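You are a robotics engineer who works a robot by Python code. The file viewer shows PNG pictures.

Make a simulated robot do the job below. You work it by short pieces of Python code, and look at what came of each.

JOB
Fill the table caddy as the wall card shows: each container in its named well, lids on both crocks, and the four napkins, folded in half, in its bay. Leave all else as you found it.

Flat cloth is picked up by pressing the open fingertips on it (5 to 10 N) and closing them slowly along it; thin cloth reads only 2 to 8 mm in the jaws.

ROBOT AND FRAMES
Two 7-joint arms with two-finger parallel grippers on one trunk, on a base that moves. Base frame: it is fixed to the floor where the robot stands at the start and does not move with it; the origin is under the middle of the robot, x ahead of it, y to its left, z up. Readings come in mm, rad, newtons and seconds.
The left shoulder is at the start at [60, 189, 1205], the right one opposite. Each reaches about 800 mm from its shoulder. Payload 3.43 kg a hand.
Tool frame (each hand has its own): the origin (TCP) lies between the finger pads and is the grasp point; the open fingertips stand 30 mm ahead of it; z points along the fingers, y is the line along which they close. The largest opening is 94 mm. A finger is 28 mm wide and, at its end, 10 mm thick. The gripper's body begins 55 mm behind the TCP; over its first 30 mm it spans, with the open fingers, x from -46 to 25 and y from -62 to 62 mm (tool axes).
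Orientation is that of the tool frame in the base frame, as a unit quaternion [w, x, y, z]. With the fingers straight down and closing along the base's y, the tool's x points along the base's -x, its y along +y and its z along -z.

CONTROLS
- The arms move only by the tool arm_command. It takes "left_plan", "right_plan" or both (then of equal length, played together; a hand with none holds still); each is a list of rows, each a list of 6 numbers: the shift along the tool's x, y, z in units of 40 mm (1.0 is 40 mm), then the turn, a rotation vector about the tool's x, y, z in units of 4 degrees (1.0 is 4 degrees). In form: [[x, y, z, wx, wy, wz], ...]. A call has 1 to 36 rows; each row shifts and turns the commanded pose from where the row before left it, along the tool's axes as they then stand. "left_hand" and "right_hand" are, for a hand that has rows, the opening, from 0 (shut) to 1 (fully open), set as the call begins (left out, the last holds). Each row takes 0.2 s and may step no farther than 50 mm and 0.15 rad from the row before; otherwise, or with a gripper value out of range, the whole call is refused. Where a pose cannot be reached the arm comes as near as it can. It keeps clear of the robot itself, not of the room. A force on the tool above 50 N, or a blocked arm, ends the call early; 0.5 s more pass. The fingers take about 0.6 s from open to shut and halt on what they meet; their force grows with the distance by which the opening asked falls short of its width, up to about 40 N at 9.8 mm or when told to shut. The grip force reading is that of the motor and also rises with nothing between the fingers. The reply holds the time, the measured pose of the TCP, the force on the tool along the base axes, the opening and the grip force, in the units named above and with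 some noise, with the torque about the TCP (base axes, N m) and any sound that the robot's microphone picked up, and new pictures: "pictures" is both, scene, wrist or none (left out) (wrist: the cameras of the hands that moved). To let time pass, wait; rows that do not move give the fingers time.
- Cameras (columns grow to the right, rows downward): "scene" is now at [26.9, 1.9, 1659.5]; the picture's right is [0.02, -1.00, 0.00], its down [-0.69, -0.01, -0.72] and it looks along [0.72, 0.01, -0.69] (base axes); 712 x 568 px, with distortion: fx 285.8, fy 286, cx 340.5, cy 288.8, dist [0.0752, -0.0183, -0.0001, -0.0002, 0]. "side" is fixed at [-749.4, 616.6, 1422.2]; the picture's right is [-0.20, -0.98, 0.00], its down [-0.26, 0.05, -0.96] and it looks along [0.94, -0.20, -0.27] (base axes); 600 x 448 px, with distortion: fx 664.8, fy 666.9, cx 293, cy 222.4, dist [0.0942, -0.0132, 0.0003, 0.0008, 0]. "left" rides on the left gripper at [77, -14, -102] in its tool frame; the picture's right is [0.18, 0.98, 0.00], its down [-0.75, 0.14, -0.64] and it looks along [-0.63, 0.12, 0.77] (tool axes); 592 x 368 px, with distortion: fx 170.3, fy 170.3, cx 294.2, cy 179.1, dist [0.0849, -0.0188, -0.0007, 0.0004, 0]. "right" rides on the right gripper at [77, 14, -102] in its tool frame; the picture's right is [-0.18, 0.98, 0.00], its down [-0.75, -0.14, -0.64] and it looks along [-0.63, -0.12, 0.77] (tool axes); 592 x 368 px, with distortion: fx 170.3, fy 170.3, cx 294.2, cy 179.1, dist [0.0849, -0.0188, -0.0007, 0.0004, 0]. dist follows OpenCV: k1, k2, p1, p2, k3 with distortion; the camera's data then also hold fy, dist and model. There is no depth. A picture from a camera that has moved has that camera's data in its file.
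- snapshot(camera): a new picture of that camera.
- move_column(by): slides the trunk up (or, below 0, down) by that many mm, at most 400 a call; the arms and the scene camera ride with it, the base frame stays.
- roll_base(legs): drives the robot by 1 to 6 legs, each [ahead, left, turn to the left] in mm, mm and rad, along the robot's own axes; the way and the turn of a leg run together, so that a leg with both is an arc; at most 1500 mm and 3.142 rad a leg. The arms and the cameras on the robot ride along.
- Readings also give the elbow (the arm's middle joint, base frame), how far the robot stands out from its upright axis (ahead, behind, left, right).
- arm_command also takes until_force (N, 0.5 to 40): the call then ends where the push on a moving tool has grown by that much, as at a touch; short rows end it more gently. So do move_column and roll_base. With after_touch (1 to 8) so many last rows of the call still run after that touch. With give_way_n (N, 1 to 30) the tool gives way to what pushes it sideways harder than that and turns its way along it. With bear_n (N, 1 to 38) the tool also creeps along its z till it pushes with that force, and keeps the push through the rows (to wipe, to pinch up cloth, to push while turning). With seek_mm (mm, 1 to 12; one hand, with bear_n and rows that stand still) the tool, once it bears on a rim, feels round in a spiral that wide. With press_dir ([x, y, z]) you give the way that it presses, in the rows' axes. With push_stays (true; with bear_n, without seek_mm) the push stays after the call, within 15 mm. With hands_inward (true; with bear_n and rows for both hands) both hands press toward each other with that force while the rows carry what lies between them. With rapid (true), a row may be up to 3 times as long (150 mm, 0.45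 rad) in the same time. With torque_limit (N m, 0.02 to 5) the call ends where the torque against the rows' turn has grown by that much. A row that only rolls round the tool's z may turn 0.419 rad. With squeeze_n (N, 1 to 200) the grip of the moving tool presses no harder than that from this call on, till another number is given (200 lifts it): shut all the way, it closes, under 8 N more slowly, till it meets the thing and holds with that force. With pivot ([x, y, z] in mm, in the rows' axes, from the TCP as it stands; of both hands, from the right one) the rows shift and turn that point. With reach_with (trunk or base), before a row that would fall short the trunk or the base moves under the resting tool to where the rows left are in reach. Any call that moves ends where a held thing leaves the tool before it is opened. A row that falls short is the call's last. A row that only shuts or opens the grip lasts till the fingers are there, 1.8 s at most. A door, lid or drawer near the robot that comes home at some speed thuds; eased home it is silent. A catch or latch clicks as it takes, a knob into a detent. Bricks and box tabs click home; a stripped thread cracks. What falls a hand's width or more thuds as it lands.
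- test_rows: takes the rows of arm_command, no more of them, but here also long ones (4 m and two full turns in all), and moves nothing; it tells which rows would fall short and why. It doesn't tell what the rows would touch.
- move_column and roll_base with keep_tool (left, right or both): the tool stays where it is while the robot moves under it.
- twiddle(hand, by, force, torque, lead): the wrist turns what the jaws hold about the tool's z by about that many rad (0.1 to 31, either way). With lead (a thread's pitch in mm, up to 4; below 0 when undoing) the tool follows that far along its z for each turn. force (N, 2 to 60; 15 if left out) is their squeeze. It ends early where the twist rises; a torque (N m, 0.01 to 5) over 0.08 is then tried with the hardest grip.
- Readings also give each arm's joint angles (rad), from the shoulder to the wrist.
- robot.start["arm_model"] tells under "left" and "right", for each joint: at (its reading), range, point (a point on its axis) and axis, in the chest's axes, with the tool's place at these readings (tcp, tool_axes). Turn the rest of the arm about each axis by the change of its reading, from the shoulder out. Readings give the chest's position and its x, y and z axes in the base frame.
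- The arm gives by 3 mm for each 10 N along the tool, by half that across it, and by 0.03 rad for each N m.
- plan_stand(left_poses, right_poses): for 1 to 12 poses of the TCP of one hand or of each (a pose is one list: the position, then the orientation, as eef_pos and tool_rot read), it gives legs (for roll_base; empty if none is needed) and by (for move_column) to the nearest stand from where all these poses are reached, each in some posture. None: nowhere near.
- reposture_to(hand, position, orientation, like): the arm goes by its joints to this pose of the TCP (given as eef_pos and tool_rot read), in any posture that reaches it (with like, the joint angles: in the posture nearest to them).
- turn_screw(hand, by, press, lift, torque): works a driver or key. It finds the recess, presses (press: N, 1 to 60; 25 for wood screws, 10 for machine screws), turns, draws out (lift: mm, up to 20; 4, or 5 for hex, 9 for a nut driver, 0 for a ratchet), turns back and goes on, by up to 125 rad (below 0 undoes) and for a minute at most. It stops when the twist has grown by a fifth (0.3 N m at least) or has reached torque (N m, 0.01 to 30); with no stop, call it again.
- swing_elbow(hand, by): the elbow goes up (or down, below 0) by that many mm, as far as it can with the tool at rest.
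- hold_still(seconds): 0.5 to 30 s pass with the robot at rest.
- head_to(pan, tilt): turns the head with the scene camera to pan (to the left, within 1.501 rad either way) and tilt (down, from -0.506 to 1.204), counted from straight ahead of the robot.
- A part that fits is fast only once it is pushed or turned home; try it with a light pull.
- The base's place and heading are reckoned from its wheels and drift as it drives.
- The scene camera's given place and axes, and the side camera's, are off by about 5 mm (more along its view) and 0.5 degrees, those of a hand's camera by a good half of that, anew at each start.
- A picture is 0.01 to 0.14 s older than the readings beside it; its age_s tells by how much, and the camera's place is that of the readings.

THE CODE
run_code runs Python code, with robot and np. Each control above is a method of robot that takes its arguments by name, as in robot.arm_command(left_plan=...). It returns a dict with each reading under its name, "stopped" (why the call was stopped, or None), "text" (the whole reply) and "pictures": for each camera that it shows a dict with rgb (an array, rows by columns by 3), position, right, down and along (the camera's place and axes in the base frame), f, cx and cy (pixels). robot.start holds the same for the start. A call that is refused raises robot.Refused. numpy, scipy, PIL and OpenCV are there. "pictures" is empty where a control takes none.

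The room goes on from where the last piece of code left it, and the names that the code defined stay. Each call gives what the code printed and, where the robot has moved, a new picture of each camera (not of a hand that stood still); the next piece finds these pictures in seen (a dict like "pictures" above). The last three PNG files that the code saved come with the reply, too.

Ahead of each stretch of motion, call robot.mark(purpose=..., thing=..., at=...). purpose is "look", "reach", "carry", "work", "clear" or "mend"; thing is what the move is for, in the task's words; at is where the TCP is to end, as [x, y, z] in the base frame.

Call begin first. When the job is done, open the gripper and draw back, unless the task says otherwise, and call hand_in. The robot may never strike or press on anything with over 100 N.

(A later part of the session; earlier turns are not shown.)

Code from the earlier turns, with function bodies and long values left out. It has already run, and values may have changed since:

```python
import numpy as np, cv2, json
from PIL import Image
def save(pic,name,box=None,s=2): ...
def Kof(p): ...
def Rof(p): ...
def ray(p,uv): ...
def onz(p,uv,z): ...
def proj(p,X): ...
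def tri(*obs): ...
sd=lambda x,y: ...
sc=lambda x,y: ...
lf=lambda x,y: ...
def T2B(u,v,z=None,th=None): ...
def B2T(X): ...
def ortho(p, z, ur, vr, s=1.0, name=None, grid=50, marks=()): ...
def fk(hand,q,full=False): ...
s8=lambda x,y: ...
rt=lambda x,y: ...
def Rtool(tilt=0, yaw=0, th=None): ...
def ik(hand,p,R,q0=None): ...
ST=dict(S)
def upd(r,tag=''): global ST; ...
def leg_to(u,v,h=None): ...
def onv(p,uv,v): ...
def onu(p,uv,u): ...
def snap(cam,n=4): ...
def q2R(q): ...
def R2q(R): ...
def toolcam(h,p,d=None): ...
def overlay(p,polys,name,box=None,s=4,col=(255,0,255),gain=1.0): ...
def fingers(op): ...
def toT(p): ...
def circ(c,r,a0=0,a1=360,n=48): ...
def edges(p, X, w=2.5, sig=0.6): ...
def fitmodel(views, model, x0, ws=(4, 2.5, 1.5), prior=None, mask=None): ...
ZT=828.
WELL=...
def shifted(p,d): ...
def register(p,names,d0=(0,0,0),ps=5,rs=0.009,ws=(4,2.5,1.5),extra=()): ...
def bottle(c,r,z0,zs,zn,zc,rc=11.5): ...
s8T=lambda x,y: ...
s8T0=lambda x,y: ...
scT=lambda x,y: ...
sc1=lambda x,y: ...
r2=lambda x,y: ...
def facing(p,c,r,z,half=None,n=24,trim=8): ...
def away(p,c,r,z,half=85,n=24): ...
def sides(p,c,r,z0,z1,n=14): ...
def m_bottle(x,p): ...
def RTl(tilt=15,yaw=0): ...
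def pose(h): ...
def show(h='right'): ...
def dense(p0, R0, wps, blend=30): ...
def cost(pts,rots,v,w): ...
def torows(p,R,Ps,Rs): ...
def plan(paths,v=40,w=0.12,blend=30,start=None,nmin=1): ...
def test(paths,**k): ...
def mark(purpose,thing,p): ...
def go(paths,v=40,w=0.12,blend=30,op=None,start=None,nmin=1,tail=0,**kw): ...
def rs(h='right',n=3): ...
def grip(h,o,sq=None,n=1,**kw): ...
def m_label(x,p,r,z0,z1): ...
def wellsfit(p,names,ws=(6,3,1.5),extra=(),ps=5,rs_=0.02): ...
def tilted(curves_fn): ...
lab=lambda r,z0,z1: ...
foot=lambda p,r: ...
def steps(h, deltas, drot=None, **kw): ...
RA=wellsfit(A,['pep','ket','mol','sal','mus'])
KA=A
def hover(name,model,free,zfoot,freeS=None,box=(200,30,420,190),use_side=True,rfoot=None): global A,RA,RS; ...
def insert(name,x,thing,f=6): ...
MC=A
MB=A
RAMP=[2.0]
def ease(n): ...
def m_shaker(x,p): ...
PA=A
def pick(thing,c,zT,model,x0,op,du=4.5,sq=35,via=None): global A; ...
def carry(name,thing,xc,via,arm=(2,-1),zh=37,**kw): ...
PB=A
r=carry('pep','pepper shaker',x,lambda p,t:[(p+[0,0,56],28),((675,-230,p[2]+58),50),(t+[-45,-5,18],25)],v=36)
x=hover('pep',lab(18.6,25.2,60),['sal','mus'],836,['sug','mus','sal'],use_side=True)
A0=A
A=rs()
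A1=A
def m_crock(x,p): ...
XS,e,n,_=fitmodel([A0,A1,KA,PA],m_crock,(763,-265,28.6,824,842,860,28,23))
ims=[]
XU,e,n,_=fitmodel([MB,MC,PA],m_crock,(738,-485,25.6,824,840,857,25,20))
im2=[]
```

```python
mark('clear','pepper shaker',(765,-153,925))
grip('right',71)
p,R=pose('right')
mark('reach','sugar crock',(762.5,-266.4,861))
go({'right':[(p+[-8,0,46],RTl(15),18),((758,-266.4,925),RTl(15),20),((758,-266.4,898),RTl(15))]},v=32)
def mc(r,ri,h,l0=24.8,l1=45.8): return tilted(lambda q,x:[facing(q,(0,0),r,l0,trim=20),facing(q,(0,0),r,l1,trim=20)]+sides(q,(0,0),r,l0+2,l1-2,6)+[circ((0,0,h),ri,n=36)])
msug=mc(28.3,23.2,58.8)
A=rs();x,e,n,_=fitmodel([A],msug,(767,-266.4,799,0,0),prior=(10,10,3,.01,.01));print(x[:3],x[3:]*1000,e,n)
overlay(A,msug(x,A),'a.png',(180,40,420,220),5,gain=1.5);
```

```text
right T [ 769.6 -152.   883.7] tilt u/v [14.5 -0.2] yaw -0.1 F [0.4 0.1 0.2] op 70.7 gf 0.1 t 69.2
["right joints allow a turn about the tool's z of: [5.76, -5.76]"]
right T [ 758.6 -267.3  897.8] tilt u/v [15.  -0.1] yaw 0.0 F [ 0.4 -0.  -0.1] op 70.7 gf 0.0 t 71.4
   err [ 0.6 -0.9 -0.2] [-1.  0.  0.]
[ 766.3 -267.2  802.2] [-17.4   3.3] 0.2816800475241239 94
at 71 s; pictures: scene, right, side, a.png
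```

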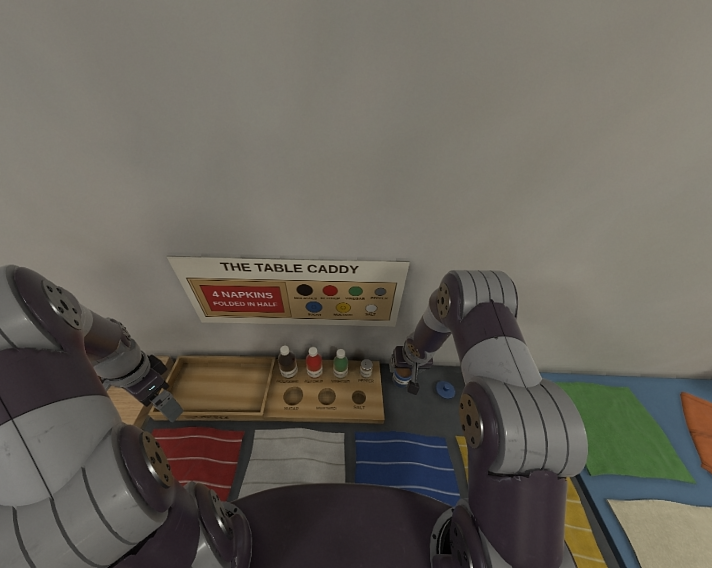

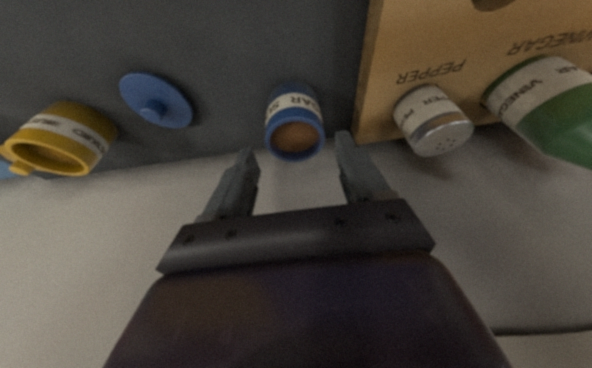

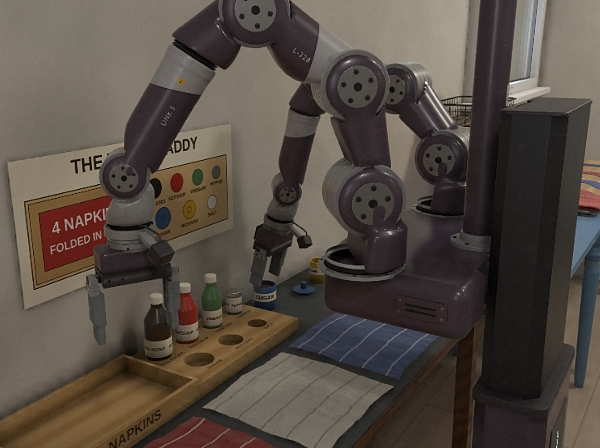

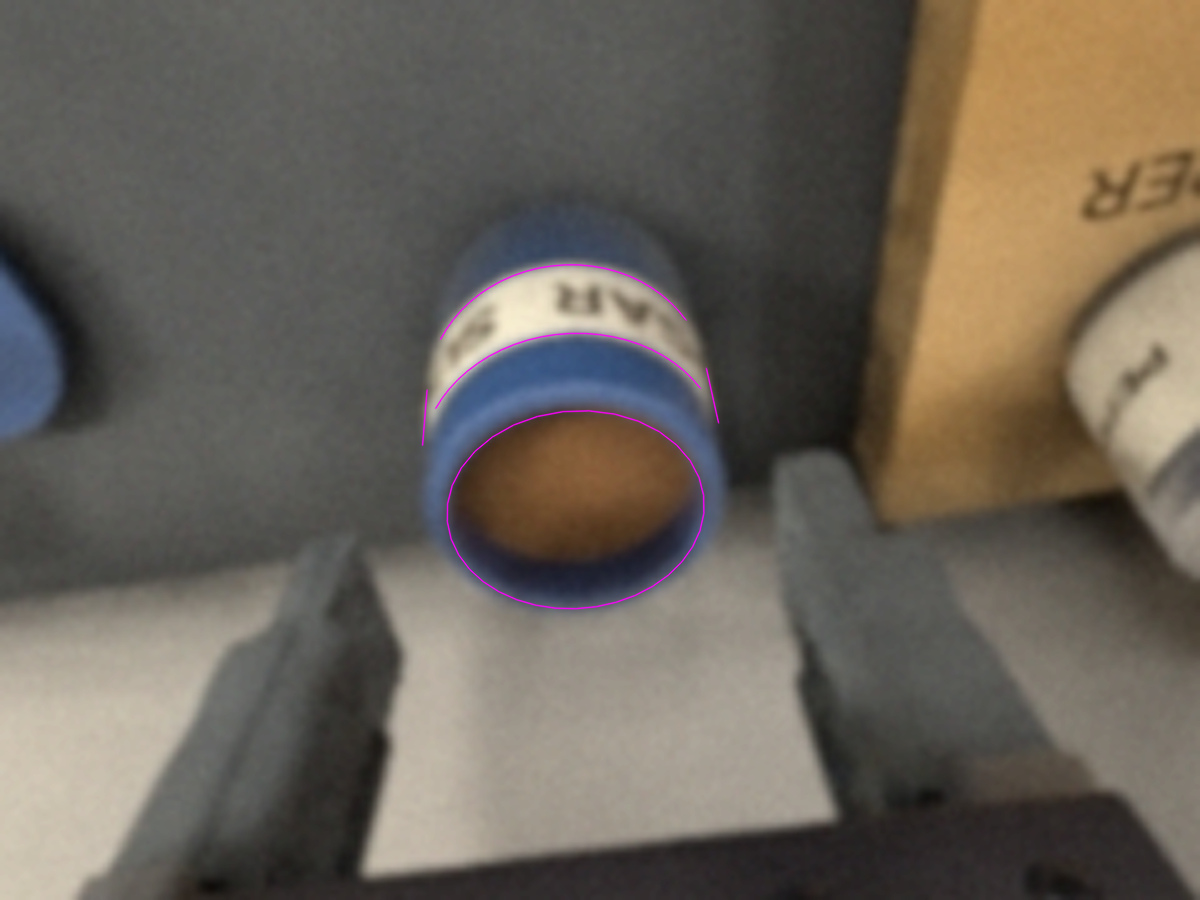

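```python
flat=lambda m:(lambda x,p:m(np.r_[x,0,0],p))
x=pick('sugar crock',(766.5,-267.2),862,flat(msug),(766.5,-267,800),72)
assert 52<ST['right_opening']<58
RAMP[0]=3
r=carry('sug','sugar crock',x,lambda p,t:[(p+[-4,0,54],26),((686,-245,p[2]+57),45),((686,t[1]-25,p[2]+55),20)],arm=(3,0),v=30)
if not r['stopped']: x=hover('sug',msug,['mus','sal'],837,['mus','sal'],use_side=True)
```

```text
["right joints allow a turn about the tool's z of: [5.76, -5.76]"]
right T [ 762.  -267.3  861.7] tilt u/v [15.  -0.1] yaw 0.0 F [ 0.4  0.1 -0.2] op 70.7 gf 0.1 t 72.6
   err [-0.  -0.1 -0.3] [-1.  0.  0.]
right T [ 761.8 -267.6  862.1] tilt u/v [15.3 -0.2] yaw -0.0 F [ 0.1 -0.1 -0.2] op 55.4 gf 32.6 t 73.3
in hand [ 766.9 -267.8  799.4] 0.21 83
["right joints allow a turn about the tool's z of: [1.92, -4.363]"]
right T [691.4  64.4 899.5] tilt u/v [15.4  0.2] yaw 0.3 F [ 0.4  0.1 -1.5] op 55.0 gf 32.1 t 77.3
   err [-1.   0.4  0.4] [ 5. -2.  5.]
reg [-6.5 -2.   0.1] [  3.5 -13.2   4.9] 0.12
reg [-0.1 -5.3 -0.2] [ 3.3 -1.8 -4.5] 0.12
foot [694.3  62.6 836.3] lean [-23.   0.] 0.16 90
foot [693.5  62.9 837.2] lean [-22.  -5.] 0.23 162
to go [  1.    0.9 -29.2]
at 77 s; pictures: scene, right, side, a.png
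```

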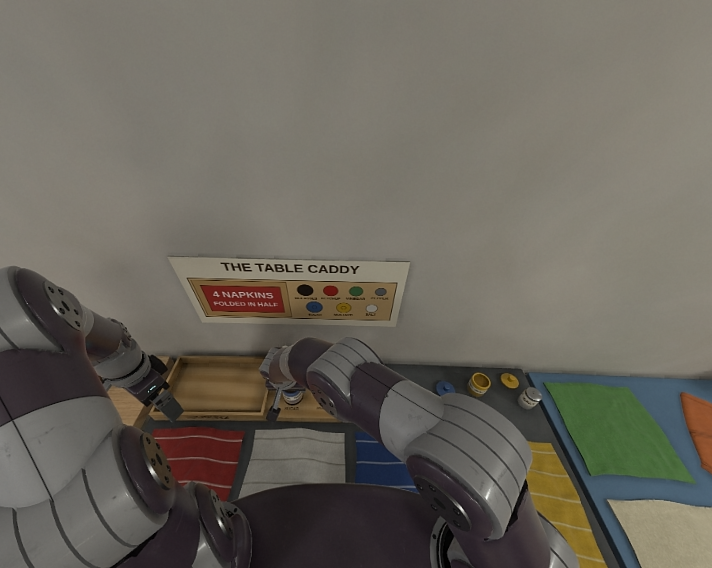

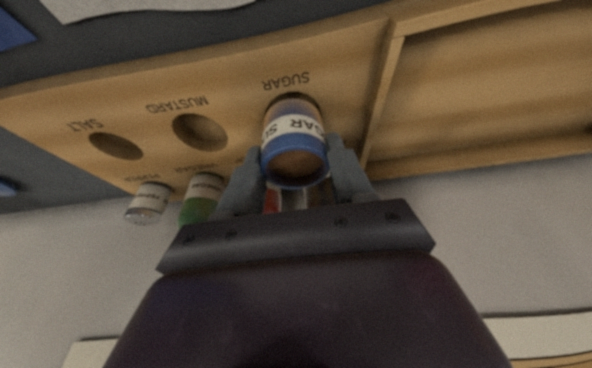

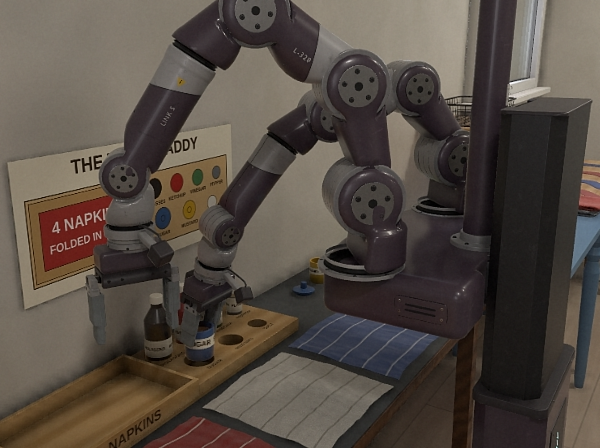

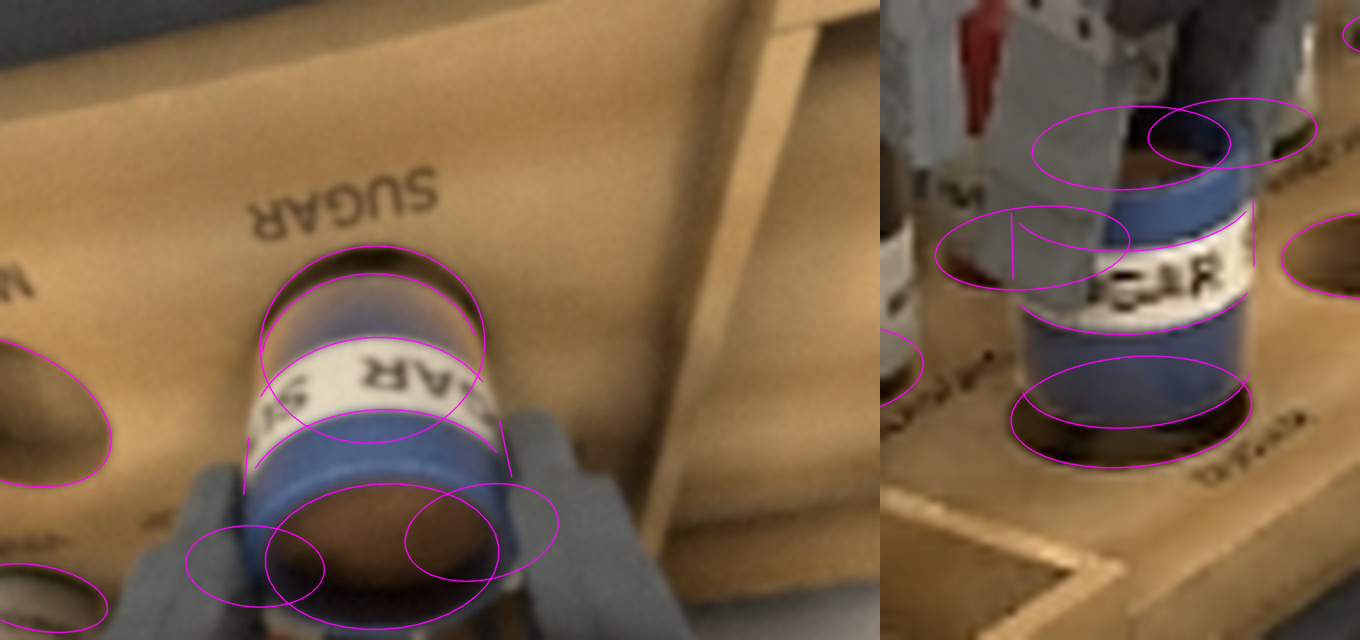

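```python
insert('sug',x,'sugar crock',5);
```

```text
stopped: stopped in row 13 (right hand): the force on the tool changed by as much as was asked; the commanded pose now lies on the row's line, as far along as the tool got
["stopped in row 13 (right hand): the force on the tool changed by as much as was asked; the commanded pose now lies on the row's line, as far along as the tool got"]
right T [692.6  64.9 871.5] tilt u/v [15.4  0.1] yaw 0.3 F [ 0.4  0.2 -0.3] op 55.0 gf 31.7 t 80.3
   moved [  1.1   0.5 -28. ]
foot now [694.7  63.5 809.2]
at 80 s; pictures: scene, right, side
```

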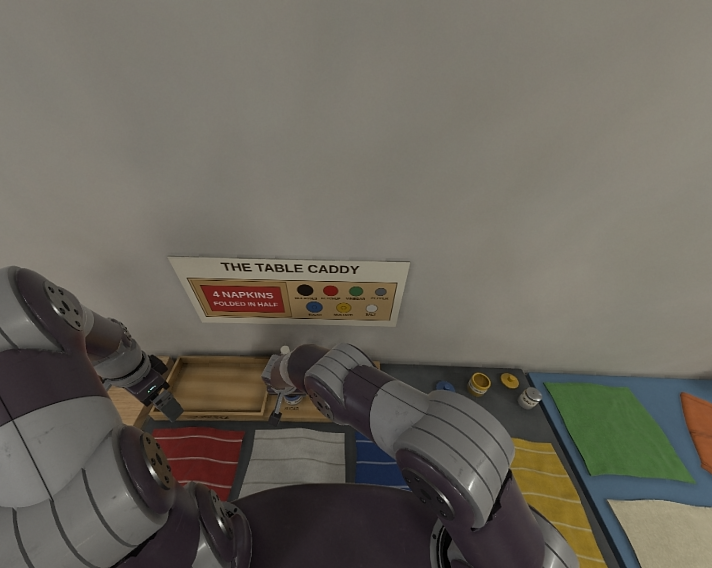

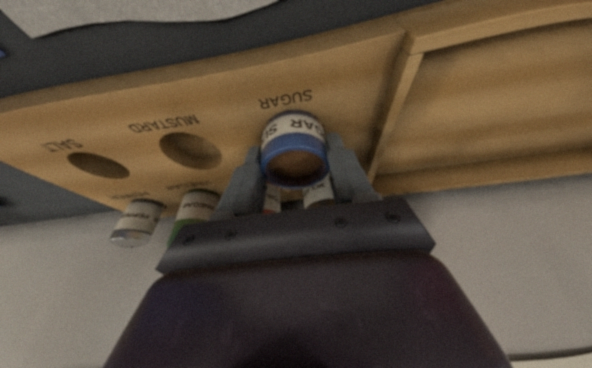

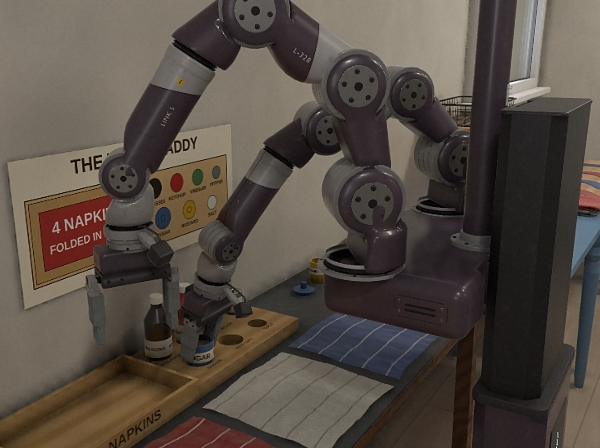

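```python
RAMP[0]=2.5
mark('clear','sugar crock',(685,64,915))
grip('right',72)
p,R=pose('right')
mark('reach','mustard crock',(737.5,-489.4,860))
go({'right':[(p+[-10,0,48],RTl(15),20),((684,-240,925),None,70),((733,-489.4,920),RTl(15),20),((734,-489.4,896),RTl(15))]},v=46)
mmus=mc(25.5,20,56,24.5,44)
A=rs();UA=A;x,e,n,_=fitmodel([A],flat(mmus),(742,-489.4,799));print(x,e,n)
overlay(A,flat(mmus)(x,A),'a.png',(60,20,460,220),3.4,gain=1.5);
```

```text
right T [692.4  64.8 871.6] tilt u/v [15.4  0.1] yaw 0.4 F [ 0.2  0.1 -0.2] op 72.3 gf 0.1 t 81.0
["right joints allow a turn about the tool's z of: [1.396, -4.712]"]
right T [ 731.9 -489.5  895.3] tilt u/v [14.9  0.2] yaw -0.2 F [0.4 0.1 0.1] op 72.3 gf 0.0 t 85.3
   err [-2.1 -0.1 -0.7] [ 5.  2. -4.]
[ 742.7 -490.   798.1] 0.21872025395626943 94
at 85 s; pictures: scene, right, side, a.png
```

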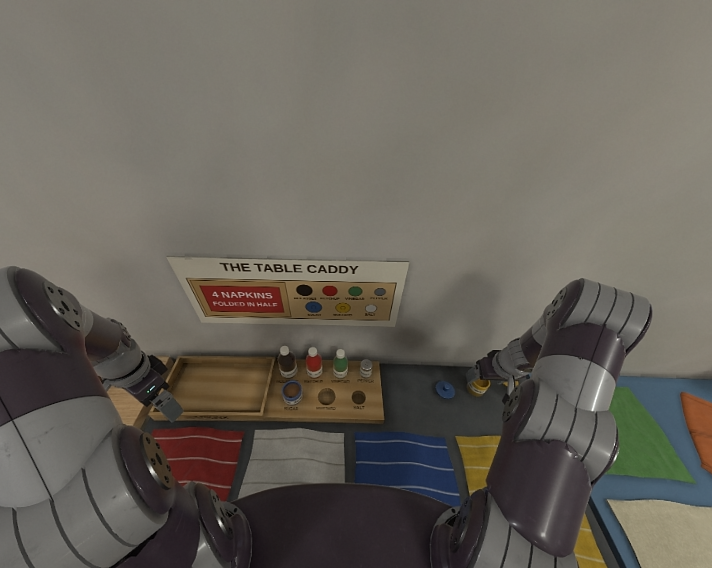

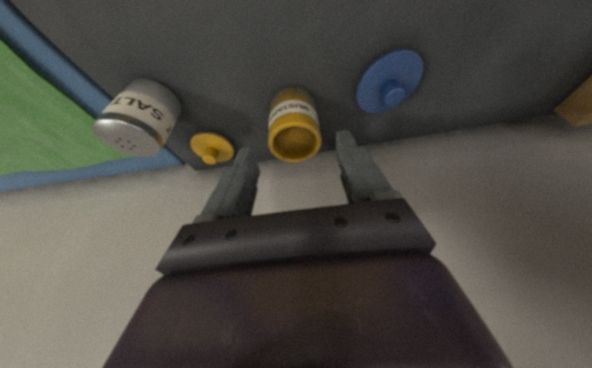

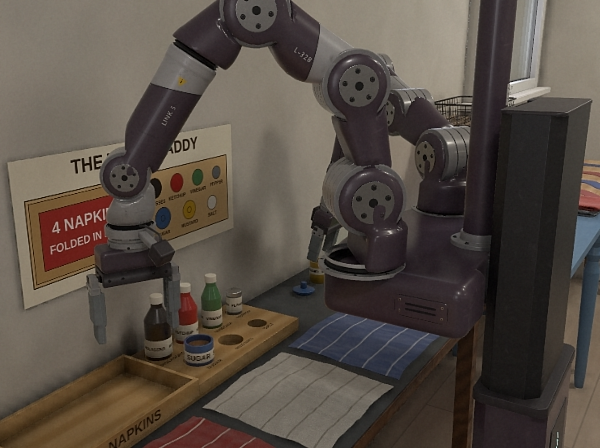

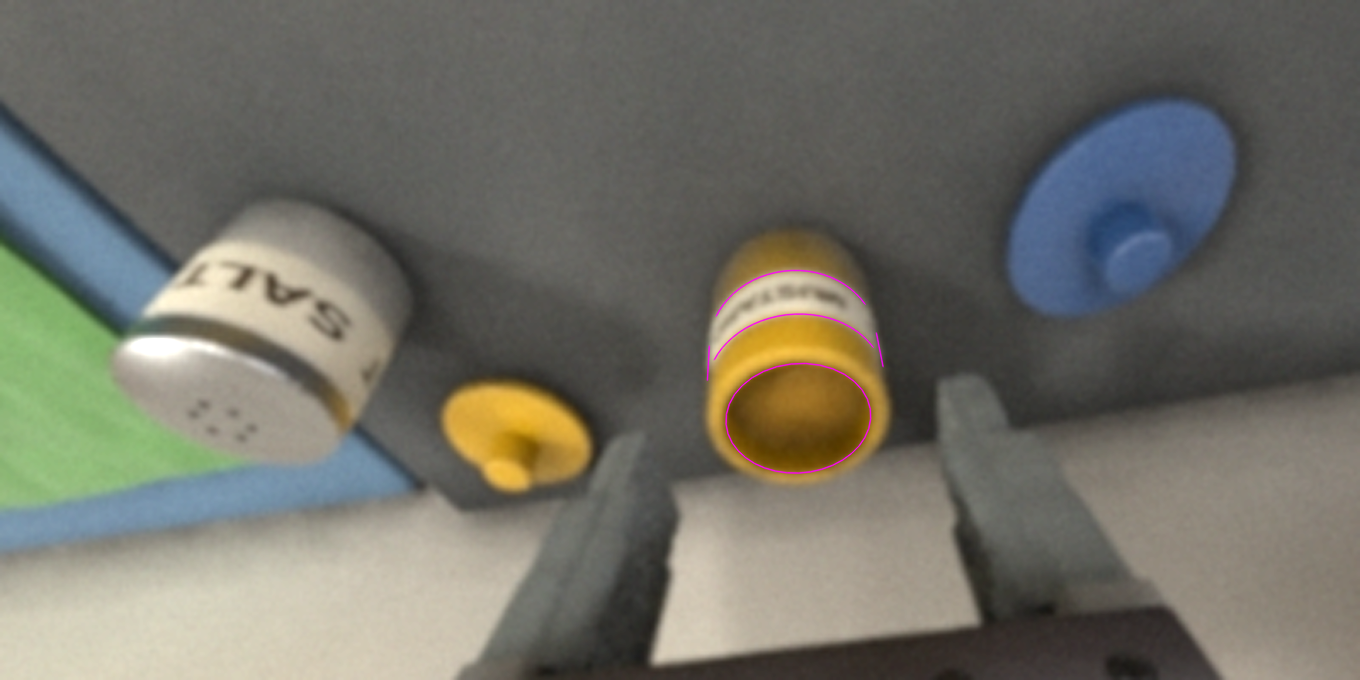

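```python
x=pick('mustard crock',(742.5,-490),860,flat(mmus),(742.5,-490,799),70);UB=A
assert 46<ST['right_opening']<52
RAMP[0]=3
r=carry('mus','mustard crock',x,lambda p,t:[(p+[-4,0,54],26),((686,-260,p[2]+57),60),((686,t[1]-25,p[2]+55),20)],arm=(2,0),v=32)
if not r['stopped']: x=hover('mus',mmus,['sal'],837,['sal'],use_side=False)
```

```text
["right joints allow a turn about the tool's z of: [1.571, -5.236]"]
right T [ 738.1 -490.   858.9] tilt u/v [15.  -0.2] yaw -0.3 F [0.4 0.3 0. ] op 69.1 gf 0.2 t 86.5
   err [ 0.1  0.  -1.1] [-3. -1. -5.]
right T [ 738.5 -489.9  859.4] tilt u/v [15.1 -0.2] yaw -0.1 F [0.2 0.5 0.2] op 49.6 gf 32.4 t 87.5
in hand [ 742.5 -490.6  798.3] 0.34 87
["right joints allow a turn about the tool's z of: [5.061, -1.92]"]
right T [691.7 -32.4 896.7] tilt u/v [14.9 -0.5] yaw 0.0 F [ 0.5  0.1 -1.3] op 49.6 gf 32.5 t 91.8
   err [-0.6  2.6  0.3] [-6.  3.  3.]
reg [-3.4 -1.   0.3] [ 4.6 -6.6  5.3] 0.12
foot [695.  -33.8 835.9] lean [-35.   9.] 0.16 88
foot [695.  -33.8 835.9] lean [-35.   9.] 0.16 88
to go [ -0.7  -1.8 -27.9]
at 92 s; pictures: scene, right, side, a.png
```

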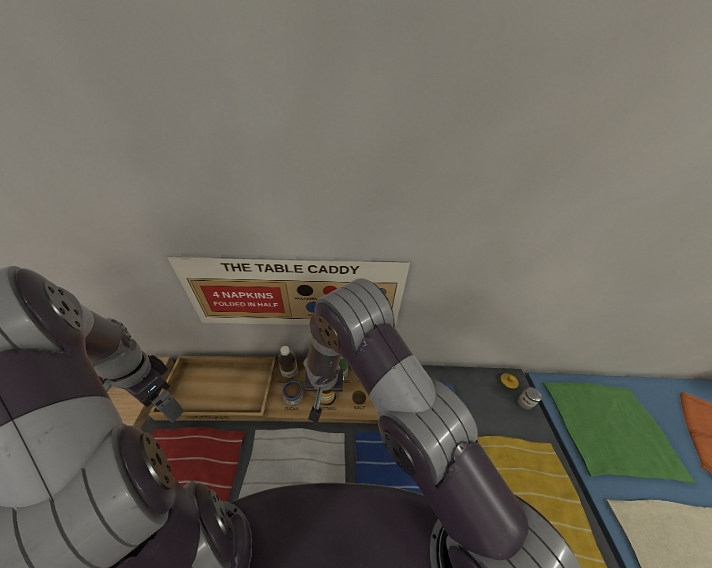

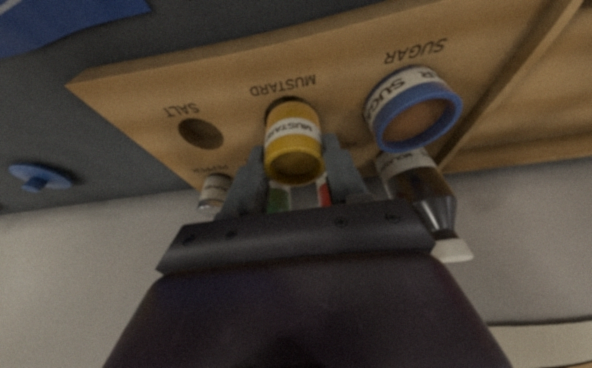

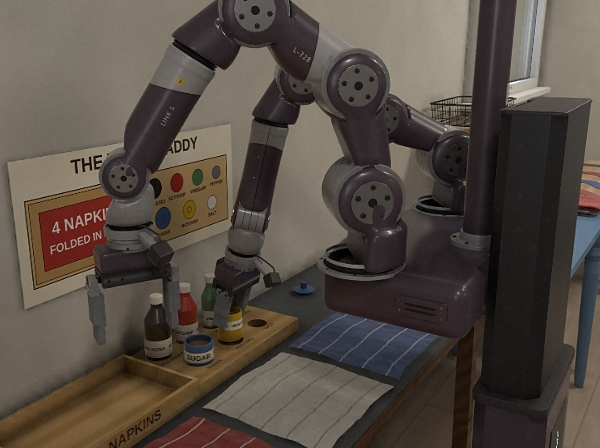

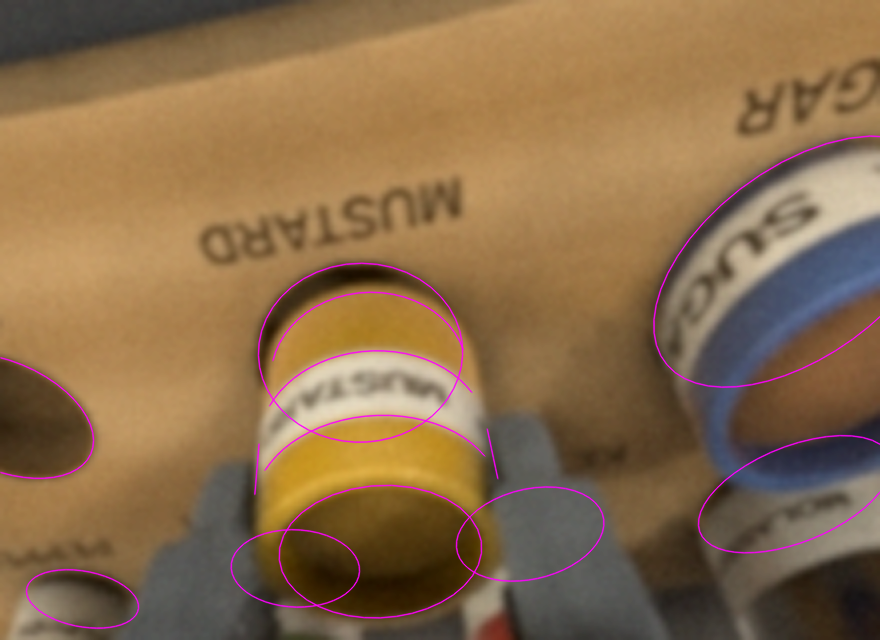

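```python
RS=register(toT(snap('side',3)),['sal'],(8,-9,-4),extra=[circ((*WELL['mus'][:2],ZT),25.5,80,190,14)])
mm2=tilted(lambda q,x:[facing(q,(0,0),25.5,24.5,trim=25),facing(q,(0,0),25.5,44,trim=35)]+sides(q,(0,0),25.5,26,40,6))
for vs in ([RA],[RA,RS]):
    x,e,n,_=fitmodel(vs,mm2,(694.5,-34,836.5,-.006,-.004),prior=(5,5,1.5,.004,.004));print(np.round(x[:3],2),x[3:]*1000,e,n)
xf,e,n,_=fitmodel([RA],lambda y,p:[facing(p,y,24.3,836.5,50)],(694.5,-34));print('foot edge',xf,e,n)
c=proj(RS,[[694,-35,850]])[0].astype(int)
overlay(RS,mm2(x,RS)+[facing(RS,x,24.3,x[2])]+[circ((a[0],a[1],ZT),a[2]) for a in WELL.values()],'a.png',(c[0]-45,c[1]-30,c[0]+45,c[1]+35),12,gain=1.6);
```

```text
reg [ 0.2 -2.   0.5] [ 2.5 -1.1 -5.6] 0.12
[696.2 -34.4 832.2] [-6.6  9. ] 0.08569767789105126 62
[694.6 -33.3 836.2] [-32.7  -1.7] 0.1326909720369287 105
foot edge [693.3 -33.4] 0.06260368611344314 24
at 92 s; pictures: a.png
```

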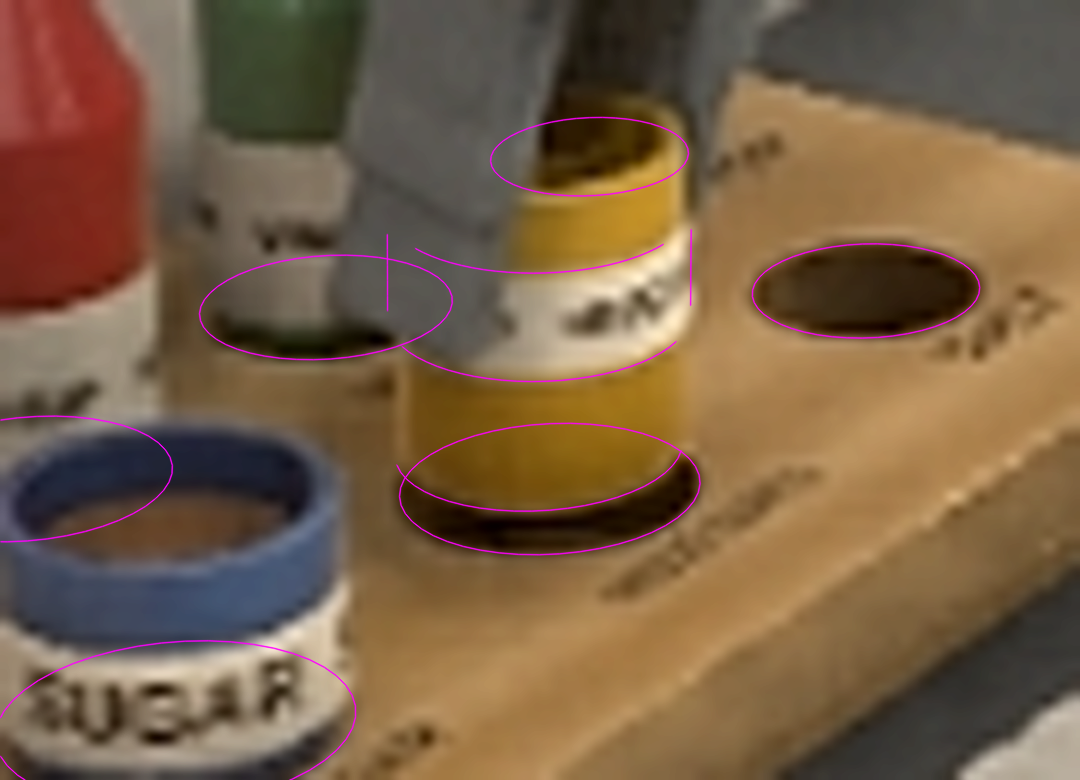

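```python
insert('mus',np.array([694.0,-33.4,836.4]),'mustard crock',5)
XL,e,n,_=fitmodel([UA,UB],lambda x,p:[facing(p,x,20.6,x[2],trim=20),facing(p,x,20.6,x[3],trim=20)]+sides(p,x,20.6,x[2]+2,x[3]-2,8)+[away(p,x,18.8,x[4],60,12)],(706,-615,823,853,863),ws=(6,4,2.5,1.5));print('salt',XL,e,n)
x=XL
Image.fromarray(np.hstack([overlay(P_,m_label(x,P_,20.6,x[2],x[3])+[circ((x[0],x[1],x[4]),18.8),facing(P_,x,20,799)],None,(40,60,250,220),3,gain=1.4) for P_ in(UA,UB)])).save('a.png')
```

```text
stopped: stopped in row 12 (right hand): the force on the tool changed by as much as was asked; the commanded pose now lies on the row's line, as far along as the tool got
["stopped in row 12 (right hand): the force on the tool changed by as much as was asked; the commanded pose now lies on the row's line, as far along as the tool got"]
right T [692.9 -35.3 870.1] tilt u/v [14.9 -0.5] yaw 0.0 F [ 0.5  0.1 -1. ] op 49.6 gf 32.0 t 94.7
   moved [  1.3  -2.9 -26.6]
foot now [695.3 -36.3 809.8]
salt [ 706.9 -621.5  820.7  849.7  857.2] 0.23718550861312848 150
at 95 s; pictures: scene, right, side, a.png
```

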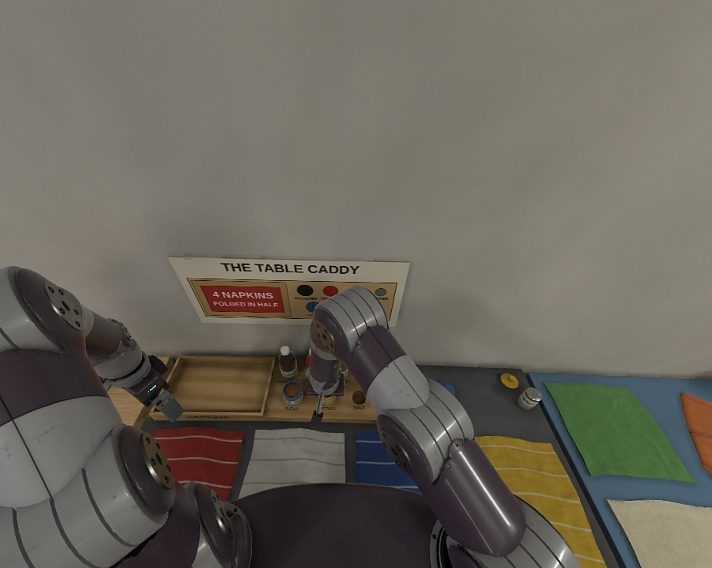

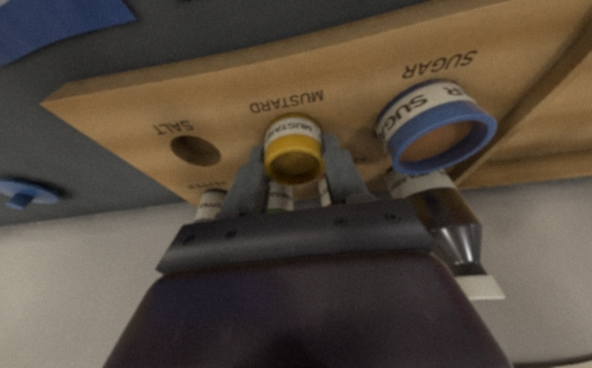

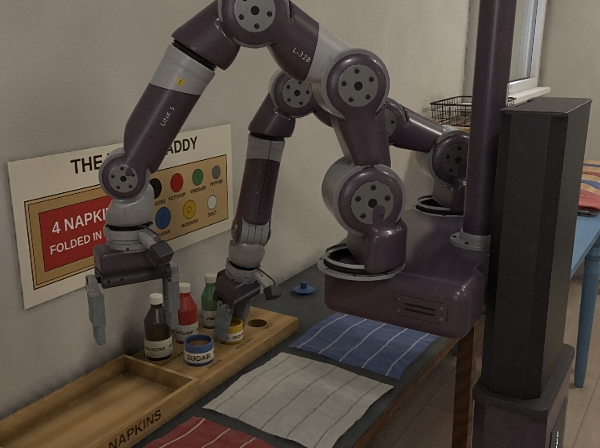

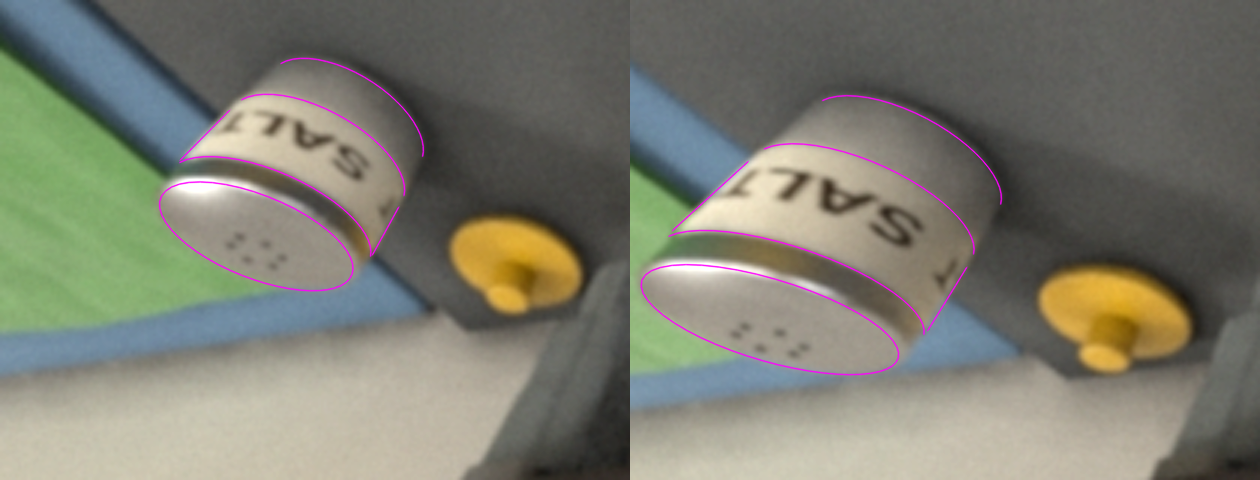

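```python
RAMP[0]=2.5
mark('clear','mustard crock',(685,-35,915))
grip('right',65)
p,R=pose('right')
mark('reach','salt shaker',(702,-619,863))
go({'right':[(p+[-10,0,48],RTl(15),20),((684,-300,925),None,70),((696,-619,922),RTl(15),20),((697,-619,900),RTl(15))]},v=46)
msal=tilted(lambda q,x:[facing(q,(0,0),20.6,24.5,trim=20),facing(q,(0,0),20.6,53.5,trim=20)]+sides(q,(0,0),20.6,27,51,8))
A=rs();LA=A;x,e,n,_=fitmodel([A],flat(msal),(706,-619,798));print(x,e,n)
overlay(A,flat(msal)(x,A),'a.png',(160,20,460,220),4,gain=1.5);
```

```text
right T [692.  -37.4 869.7] tilt u/v [14.8 -0.5] yaw -0.1 F [ 0.4 -0.1  0.2] op 64.6 gf 0.1 t 96.0
["right joints allow a turn about the tool's z of: [1.222, -4.712]"]
right T [ 697.6 -618.5  897.9] tilt u/v [15.2  0.4] yaw 0.1 F [ 0.6 -0.  -0.1] op 64.6 gf 0.1 t 100.4
   err [ 0.6  0.5 -2.1] [ 6. -3.  1.]
[ 704.2 -620.2  799.8] 0.18814456032002355 60
at 100 s; pictures: scene, right, side, a.png
```

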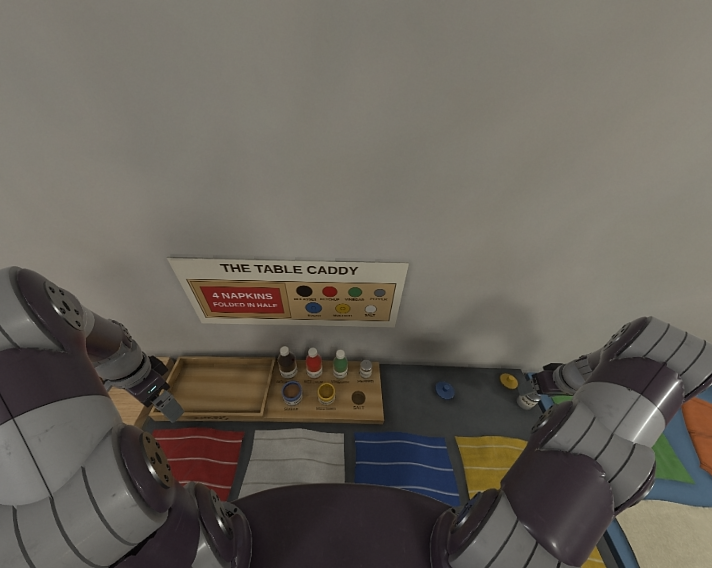

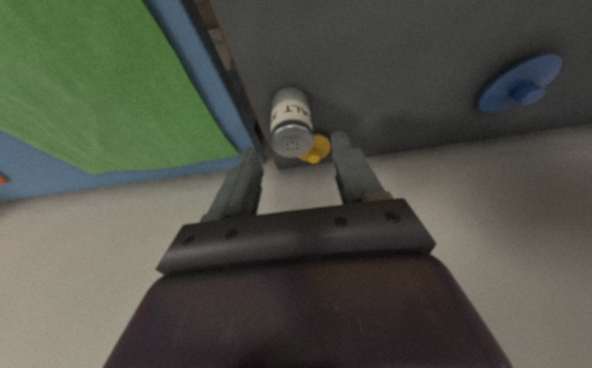

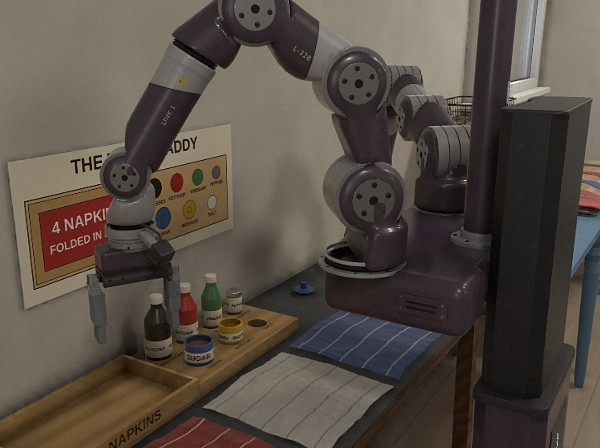

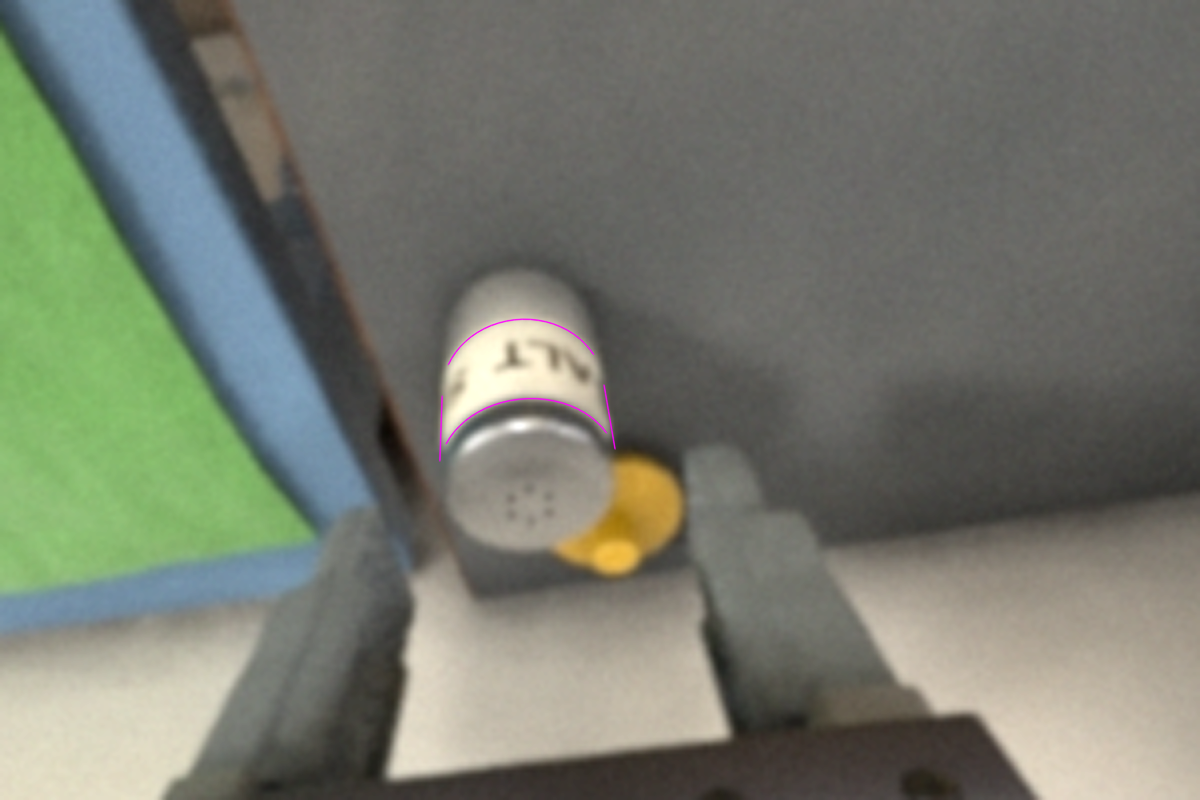

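```python
x=pick('salt shaker',(704.5,-620.2),864,flat(msal),(704.5,-620,799),58);LB=A
assert 36<ST['right_opening']<43
RAMP[0]=3
r=carry('sal','salt shaker',x,lambda p,t:[(p+[-4,0,54],26),((690,t[1]-30,p[2]+55),20)],arm=(1,-.5),v=36)
if not r['stopped']:
    ex=[circ((*WELL['sal'][:2],ZT),20.5,125,235,20),circ((*WELL['mus'][:2],ZT),25.5,185,265,14),np.stack([np.linspace(640,780,20),np.full(20,-199.3),np.full(20,ZT)],1)]
    A=rs();overlay(A,ex+msal(np.array([694,-130.3,837,0,0]),A),'a.png',(130,10,460,220),4,gain=1.4)
```

```text
["right joints allow a turn about the tool's z of: [1.222, -4.712]"]
right T [ 700.  -620.6  863.2] tilt u/v [15.1  0. ] yaw 0.2 F [ 0.2 -0.1  0.1] op 58.6 gf 0.0 t 101.6
   err [ 0.  -0.4 -0.8] [-0. -2.  3.]
right T [ 699.8 -620.6  863.5] tilt u/v [14.9  0.1] yaw 0.0 F [1.2 1.1 0.7] op 38.7 gf 31.1 t 102.7
in hand [ 705.8 -621.   797.6] 0.22 56
["right joints allow a turn about the tool's z of: [2.269, -5.934]"]
right T [ 689.3 -130.1  898.3] tilt u/v [14.9 -0. ] yaw 0.0 F [ 0.6  0.2 -1.1] op 38.7 gf 32.3 t 107.4
   err [ 0.3  0.3 -2.2] [-2.  1. -0.]
at 107 s; pictures: scene, right, side, a.png
```

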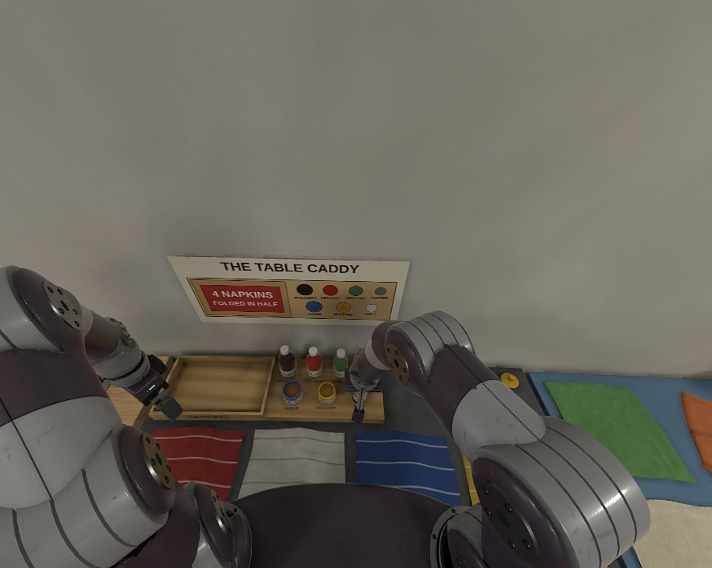

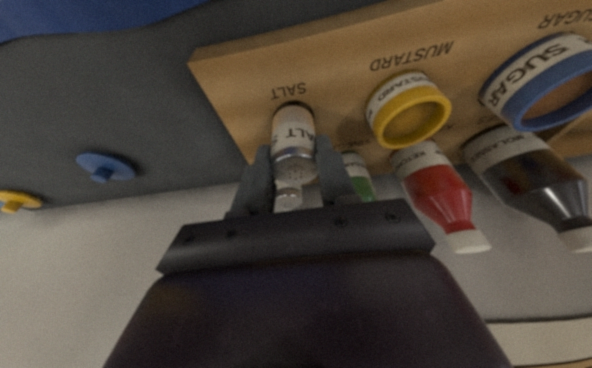

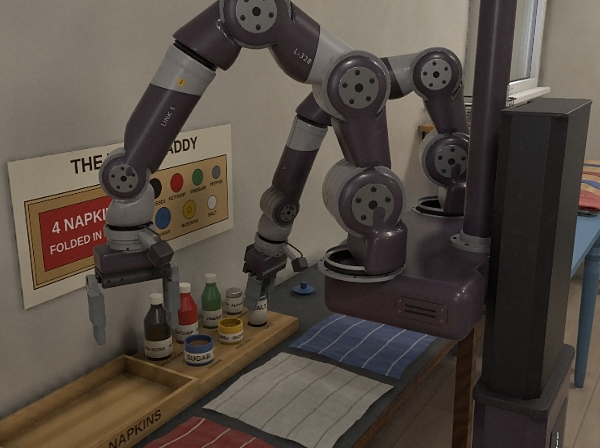

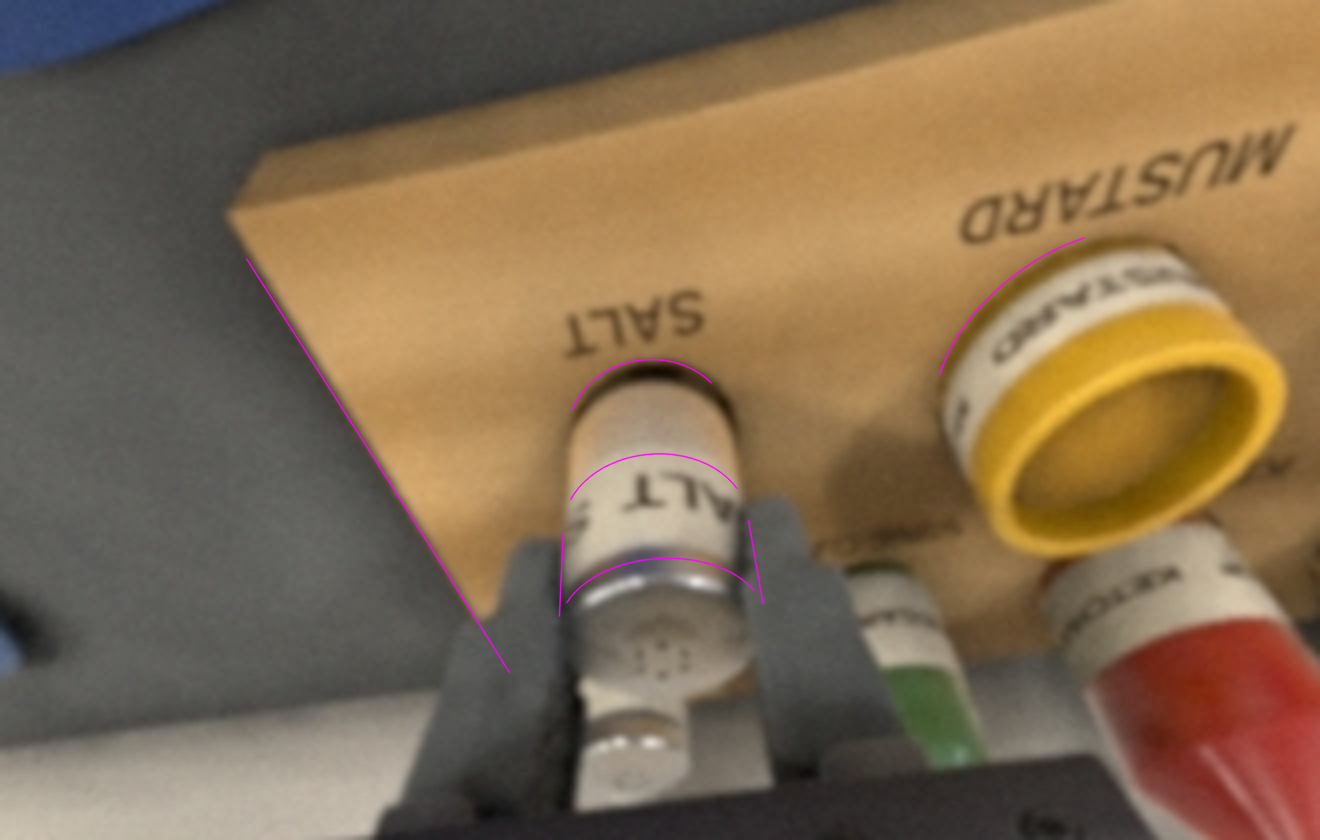

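```python
def line(a,b,n=20): return np.linspace(np.array(a,float),np.array(b,float),n)
ce=lambda x,p:[line((x[0],-185,ZT),(x[1],60,ZT),30),line((640,x[2],ZT),(735,x[3],ZT))]
CE,e,n,_=fitmodel([RA],ce,(631.5,632,-199.5,-199.5));print(CE,e,n)
RA2=register(A,[],ws=(5,3,1.5),extra=ce(CE,0)+[circ((*WELL['sal'][:2],ZT),20.5,125,235,24),circ((*WELL['mus'][:2],ZT),25.5,185,265,14)],ps=3,rs=0.008)
x,e,n,_=fitmodel([RA2],msal,(694,-130.3,834.5,-.005,0),prior=(5,5,1.5,.004,.004));print(np.round(x[:3],2),x[3:]*1000,e,n)
xf,e,n,_=fitmodel([RA2],lambda y,p:[facing(p,y,19.3,834.5,55)],(694,-130));print('foot edge',xf,e,n)
xl,e,n,_=fitmodel([RA2],lambda y,p:msal(np.r_[y,834.5,-.005,0],p),(694,-130));print('label at z fixed',xl,e,n)
RS=register(toT(snap('side',3)),[],(8,-9,-4),extra=ce(CE,0)[:1]+[circ((*WELL['sal'][:2],ZT),20.5,70,190,14)],ps=1,rs=0.003)
a=overlay(RA2,msal(x,RA2)+[circ((*WELL['sal'][:2],ZT),20.5)],None,(230,70,360,190),6,gain=1.4)
c=proj(RS,[[694,-130,850]])[0].astype(int)
b=overlay(RS,[circ((*WELL['sal'][:2],ZT),20.5),facing(RS,x,19.3,x[2])],None,(c[0]-25,c[1]-30,c[0]+25,c[1]+30),12,gain=1.6)
Image.fromarray(np.hstack([a,b])).save('a.png')
```

```text
[ 631.8  632.8 -199.9 -200.7] 0.11581013276026171 50
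reg [-0.4 -2.  -3.2] [-9.  -1.   2.6] 0.14
[ 691.4 -135.2  833.8] [28.  81.6] 0.5057504606066912 45
foot edge [ 692.1 -132.7] 0.06197310036592089 24
label at z fixed [ 691.4 -132.2] 0.6314676717511679 48
reg [ 0.1 -0.   0.1] [ 1.  -0.4 -4.8] 0.15
at 107 s; pictures: a.png
```

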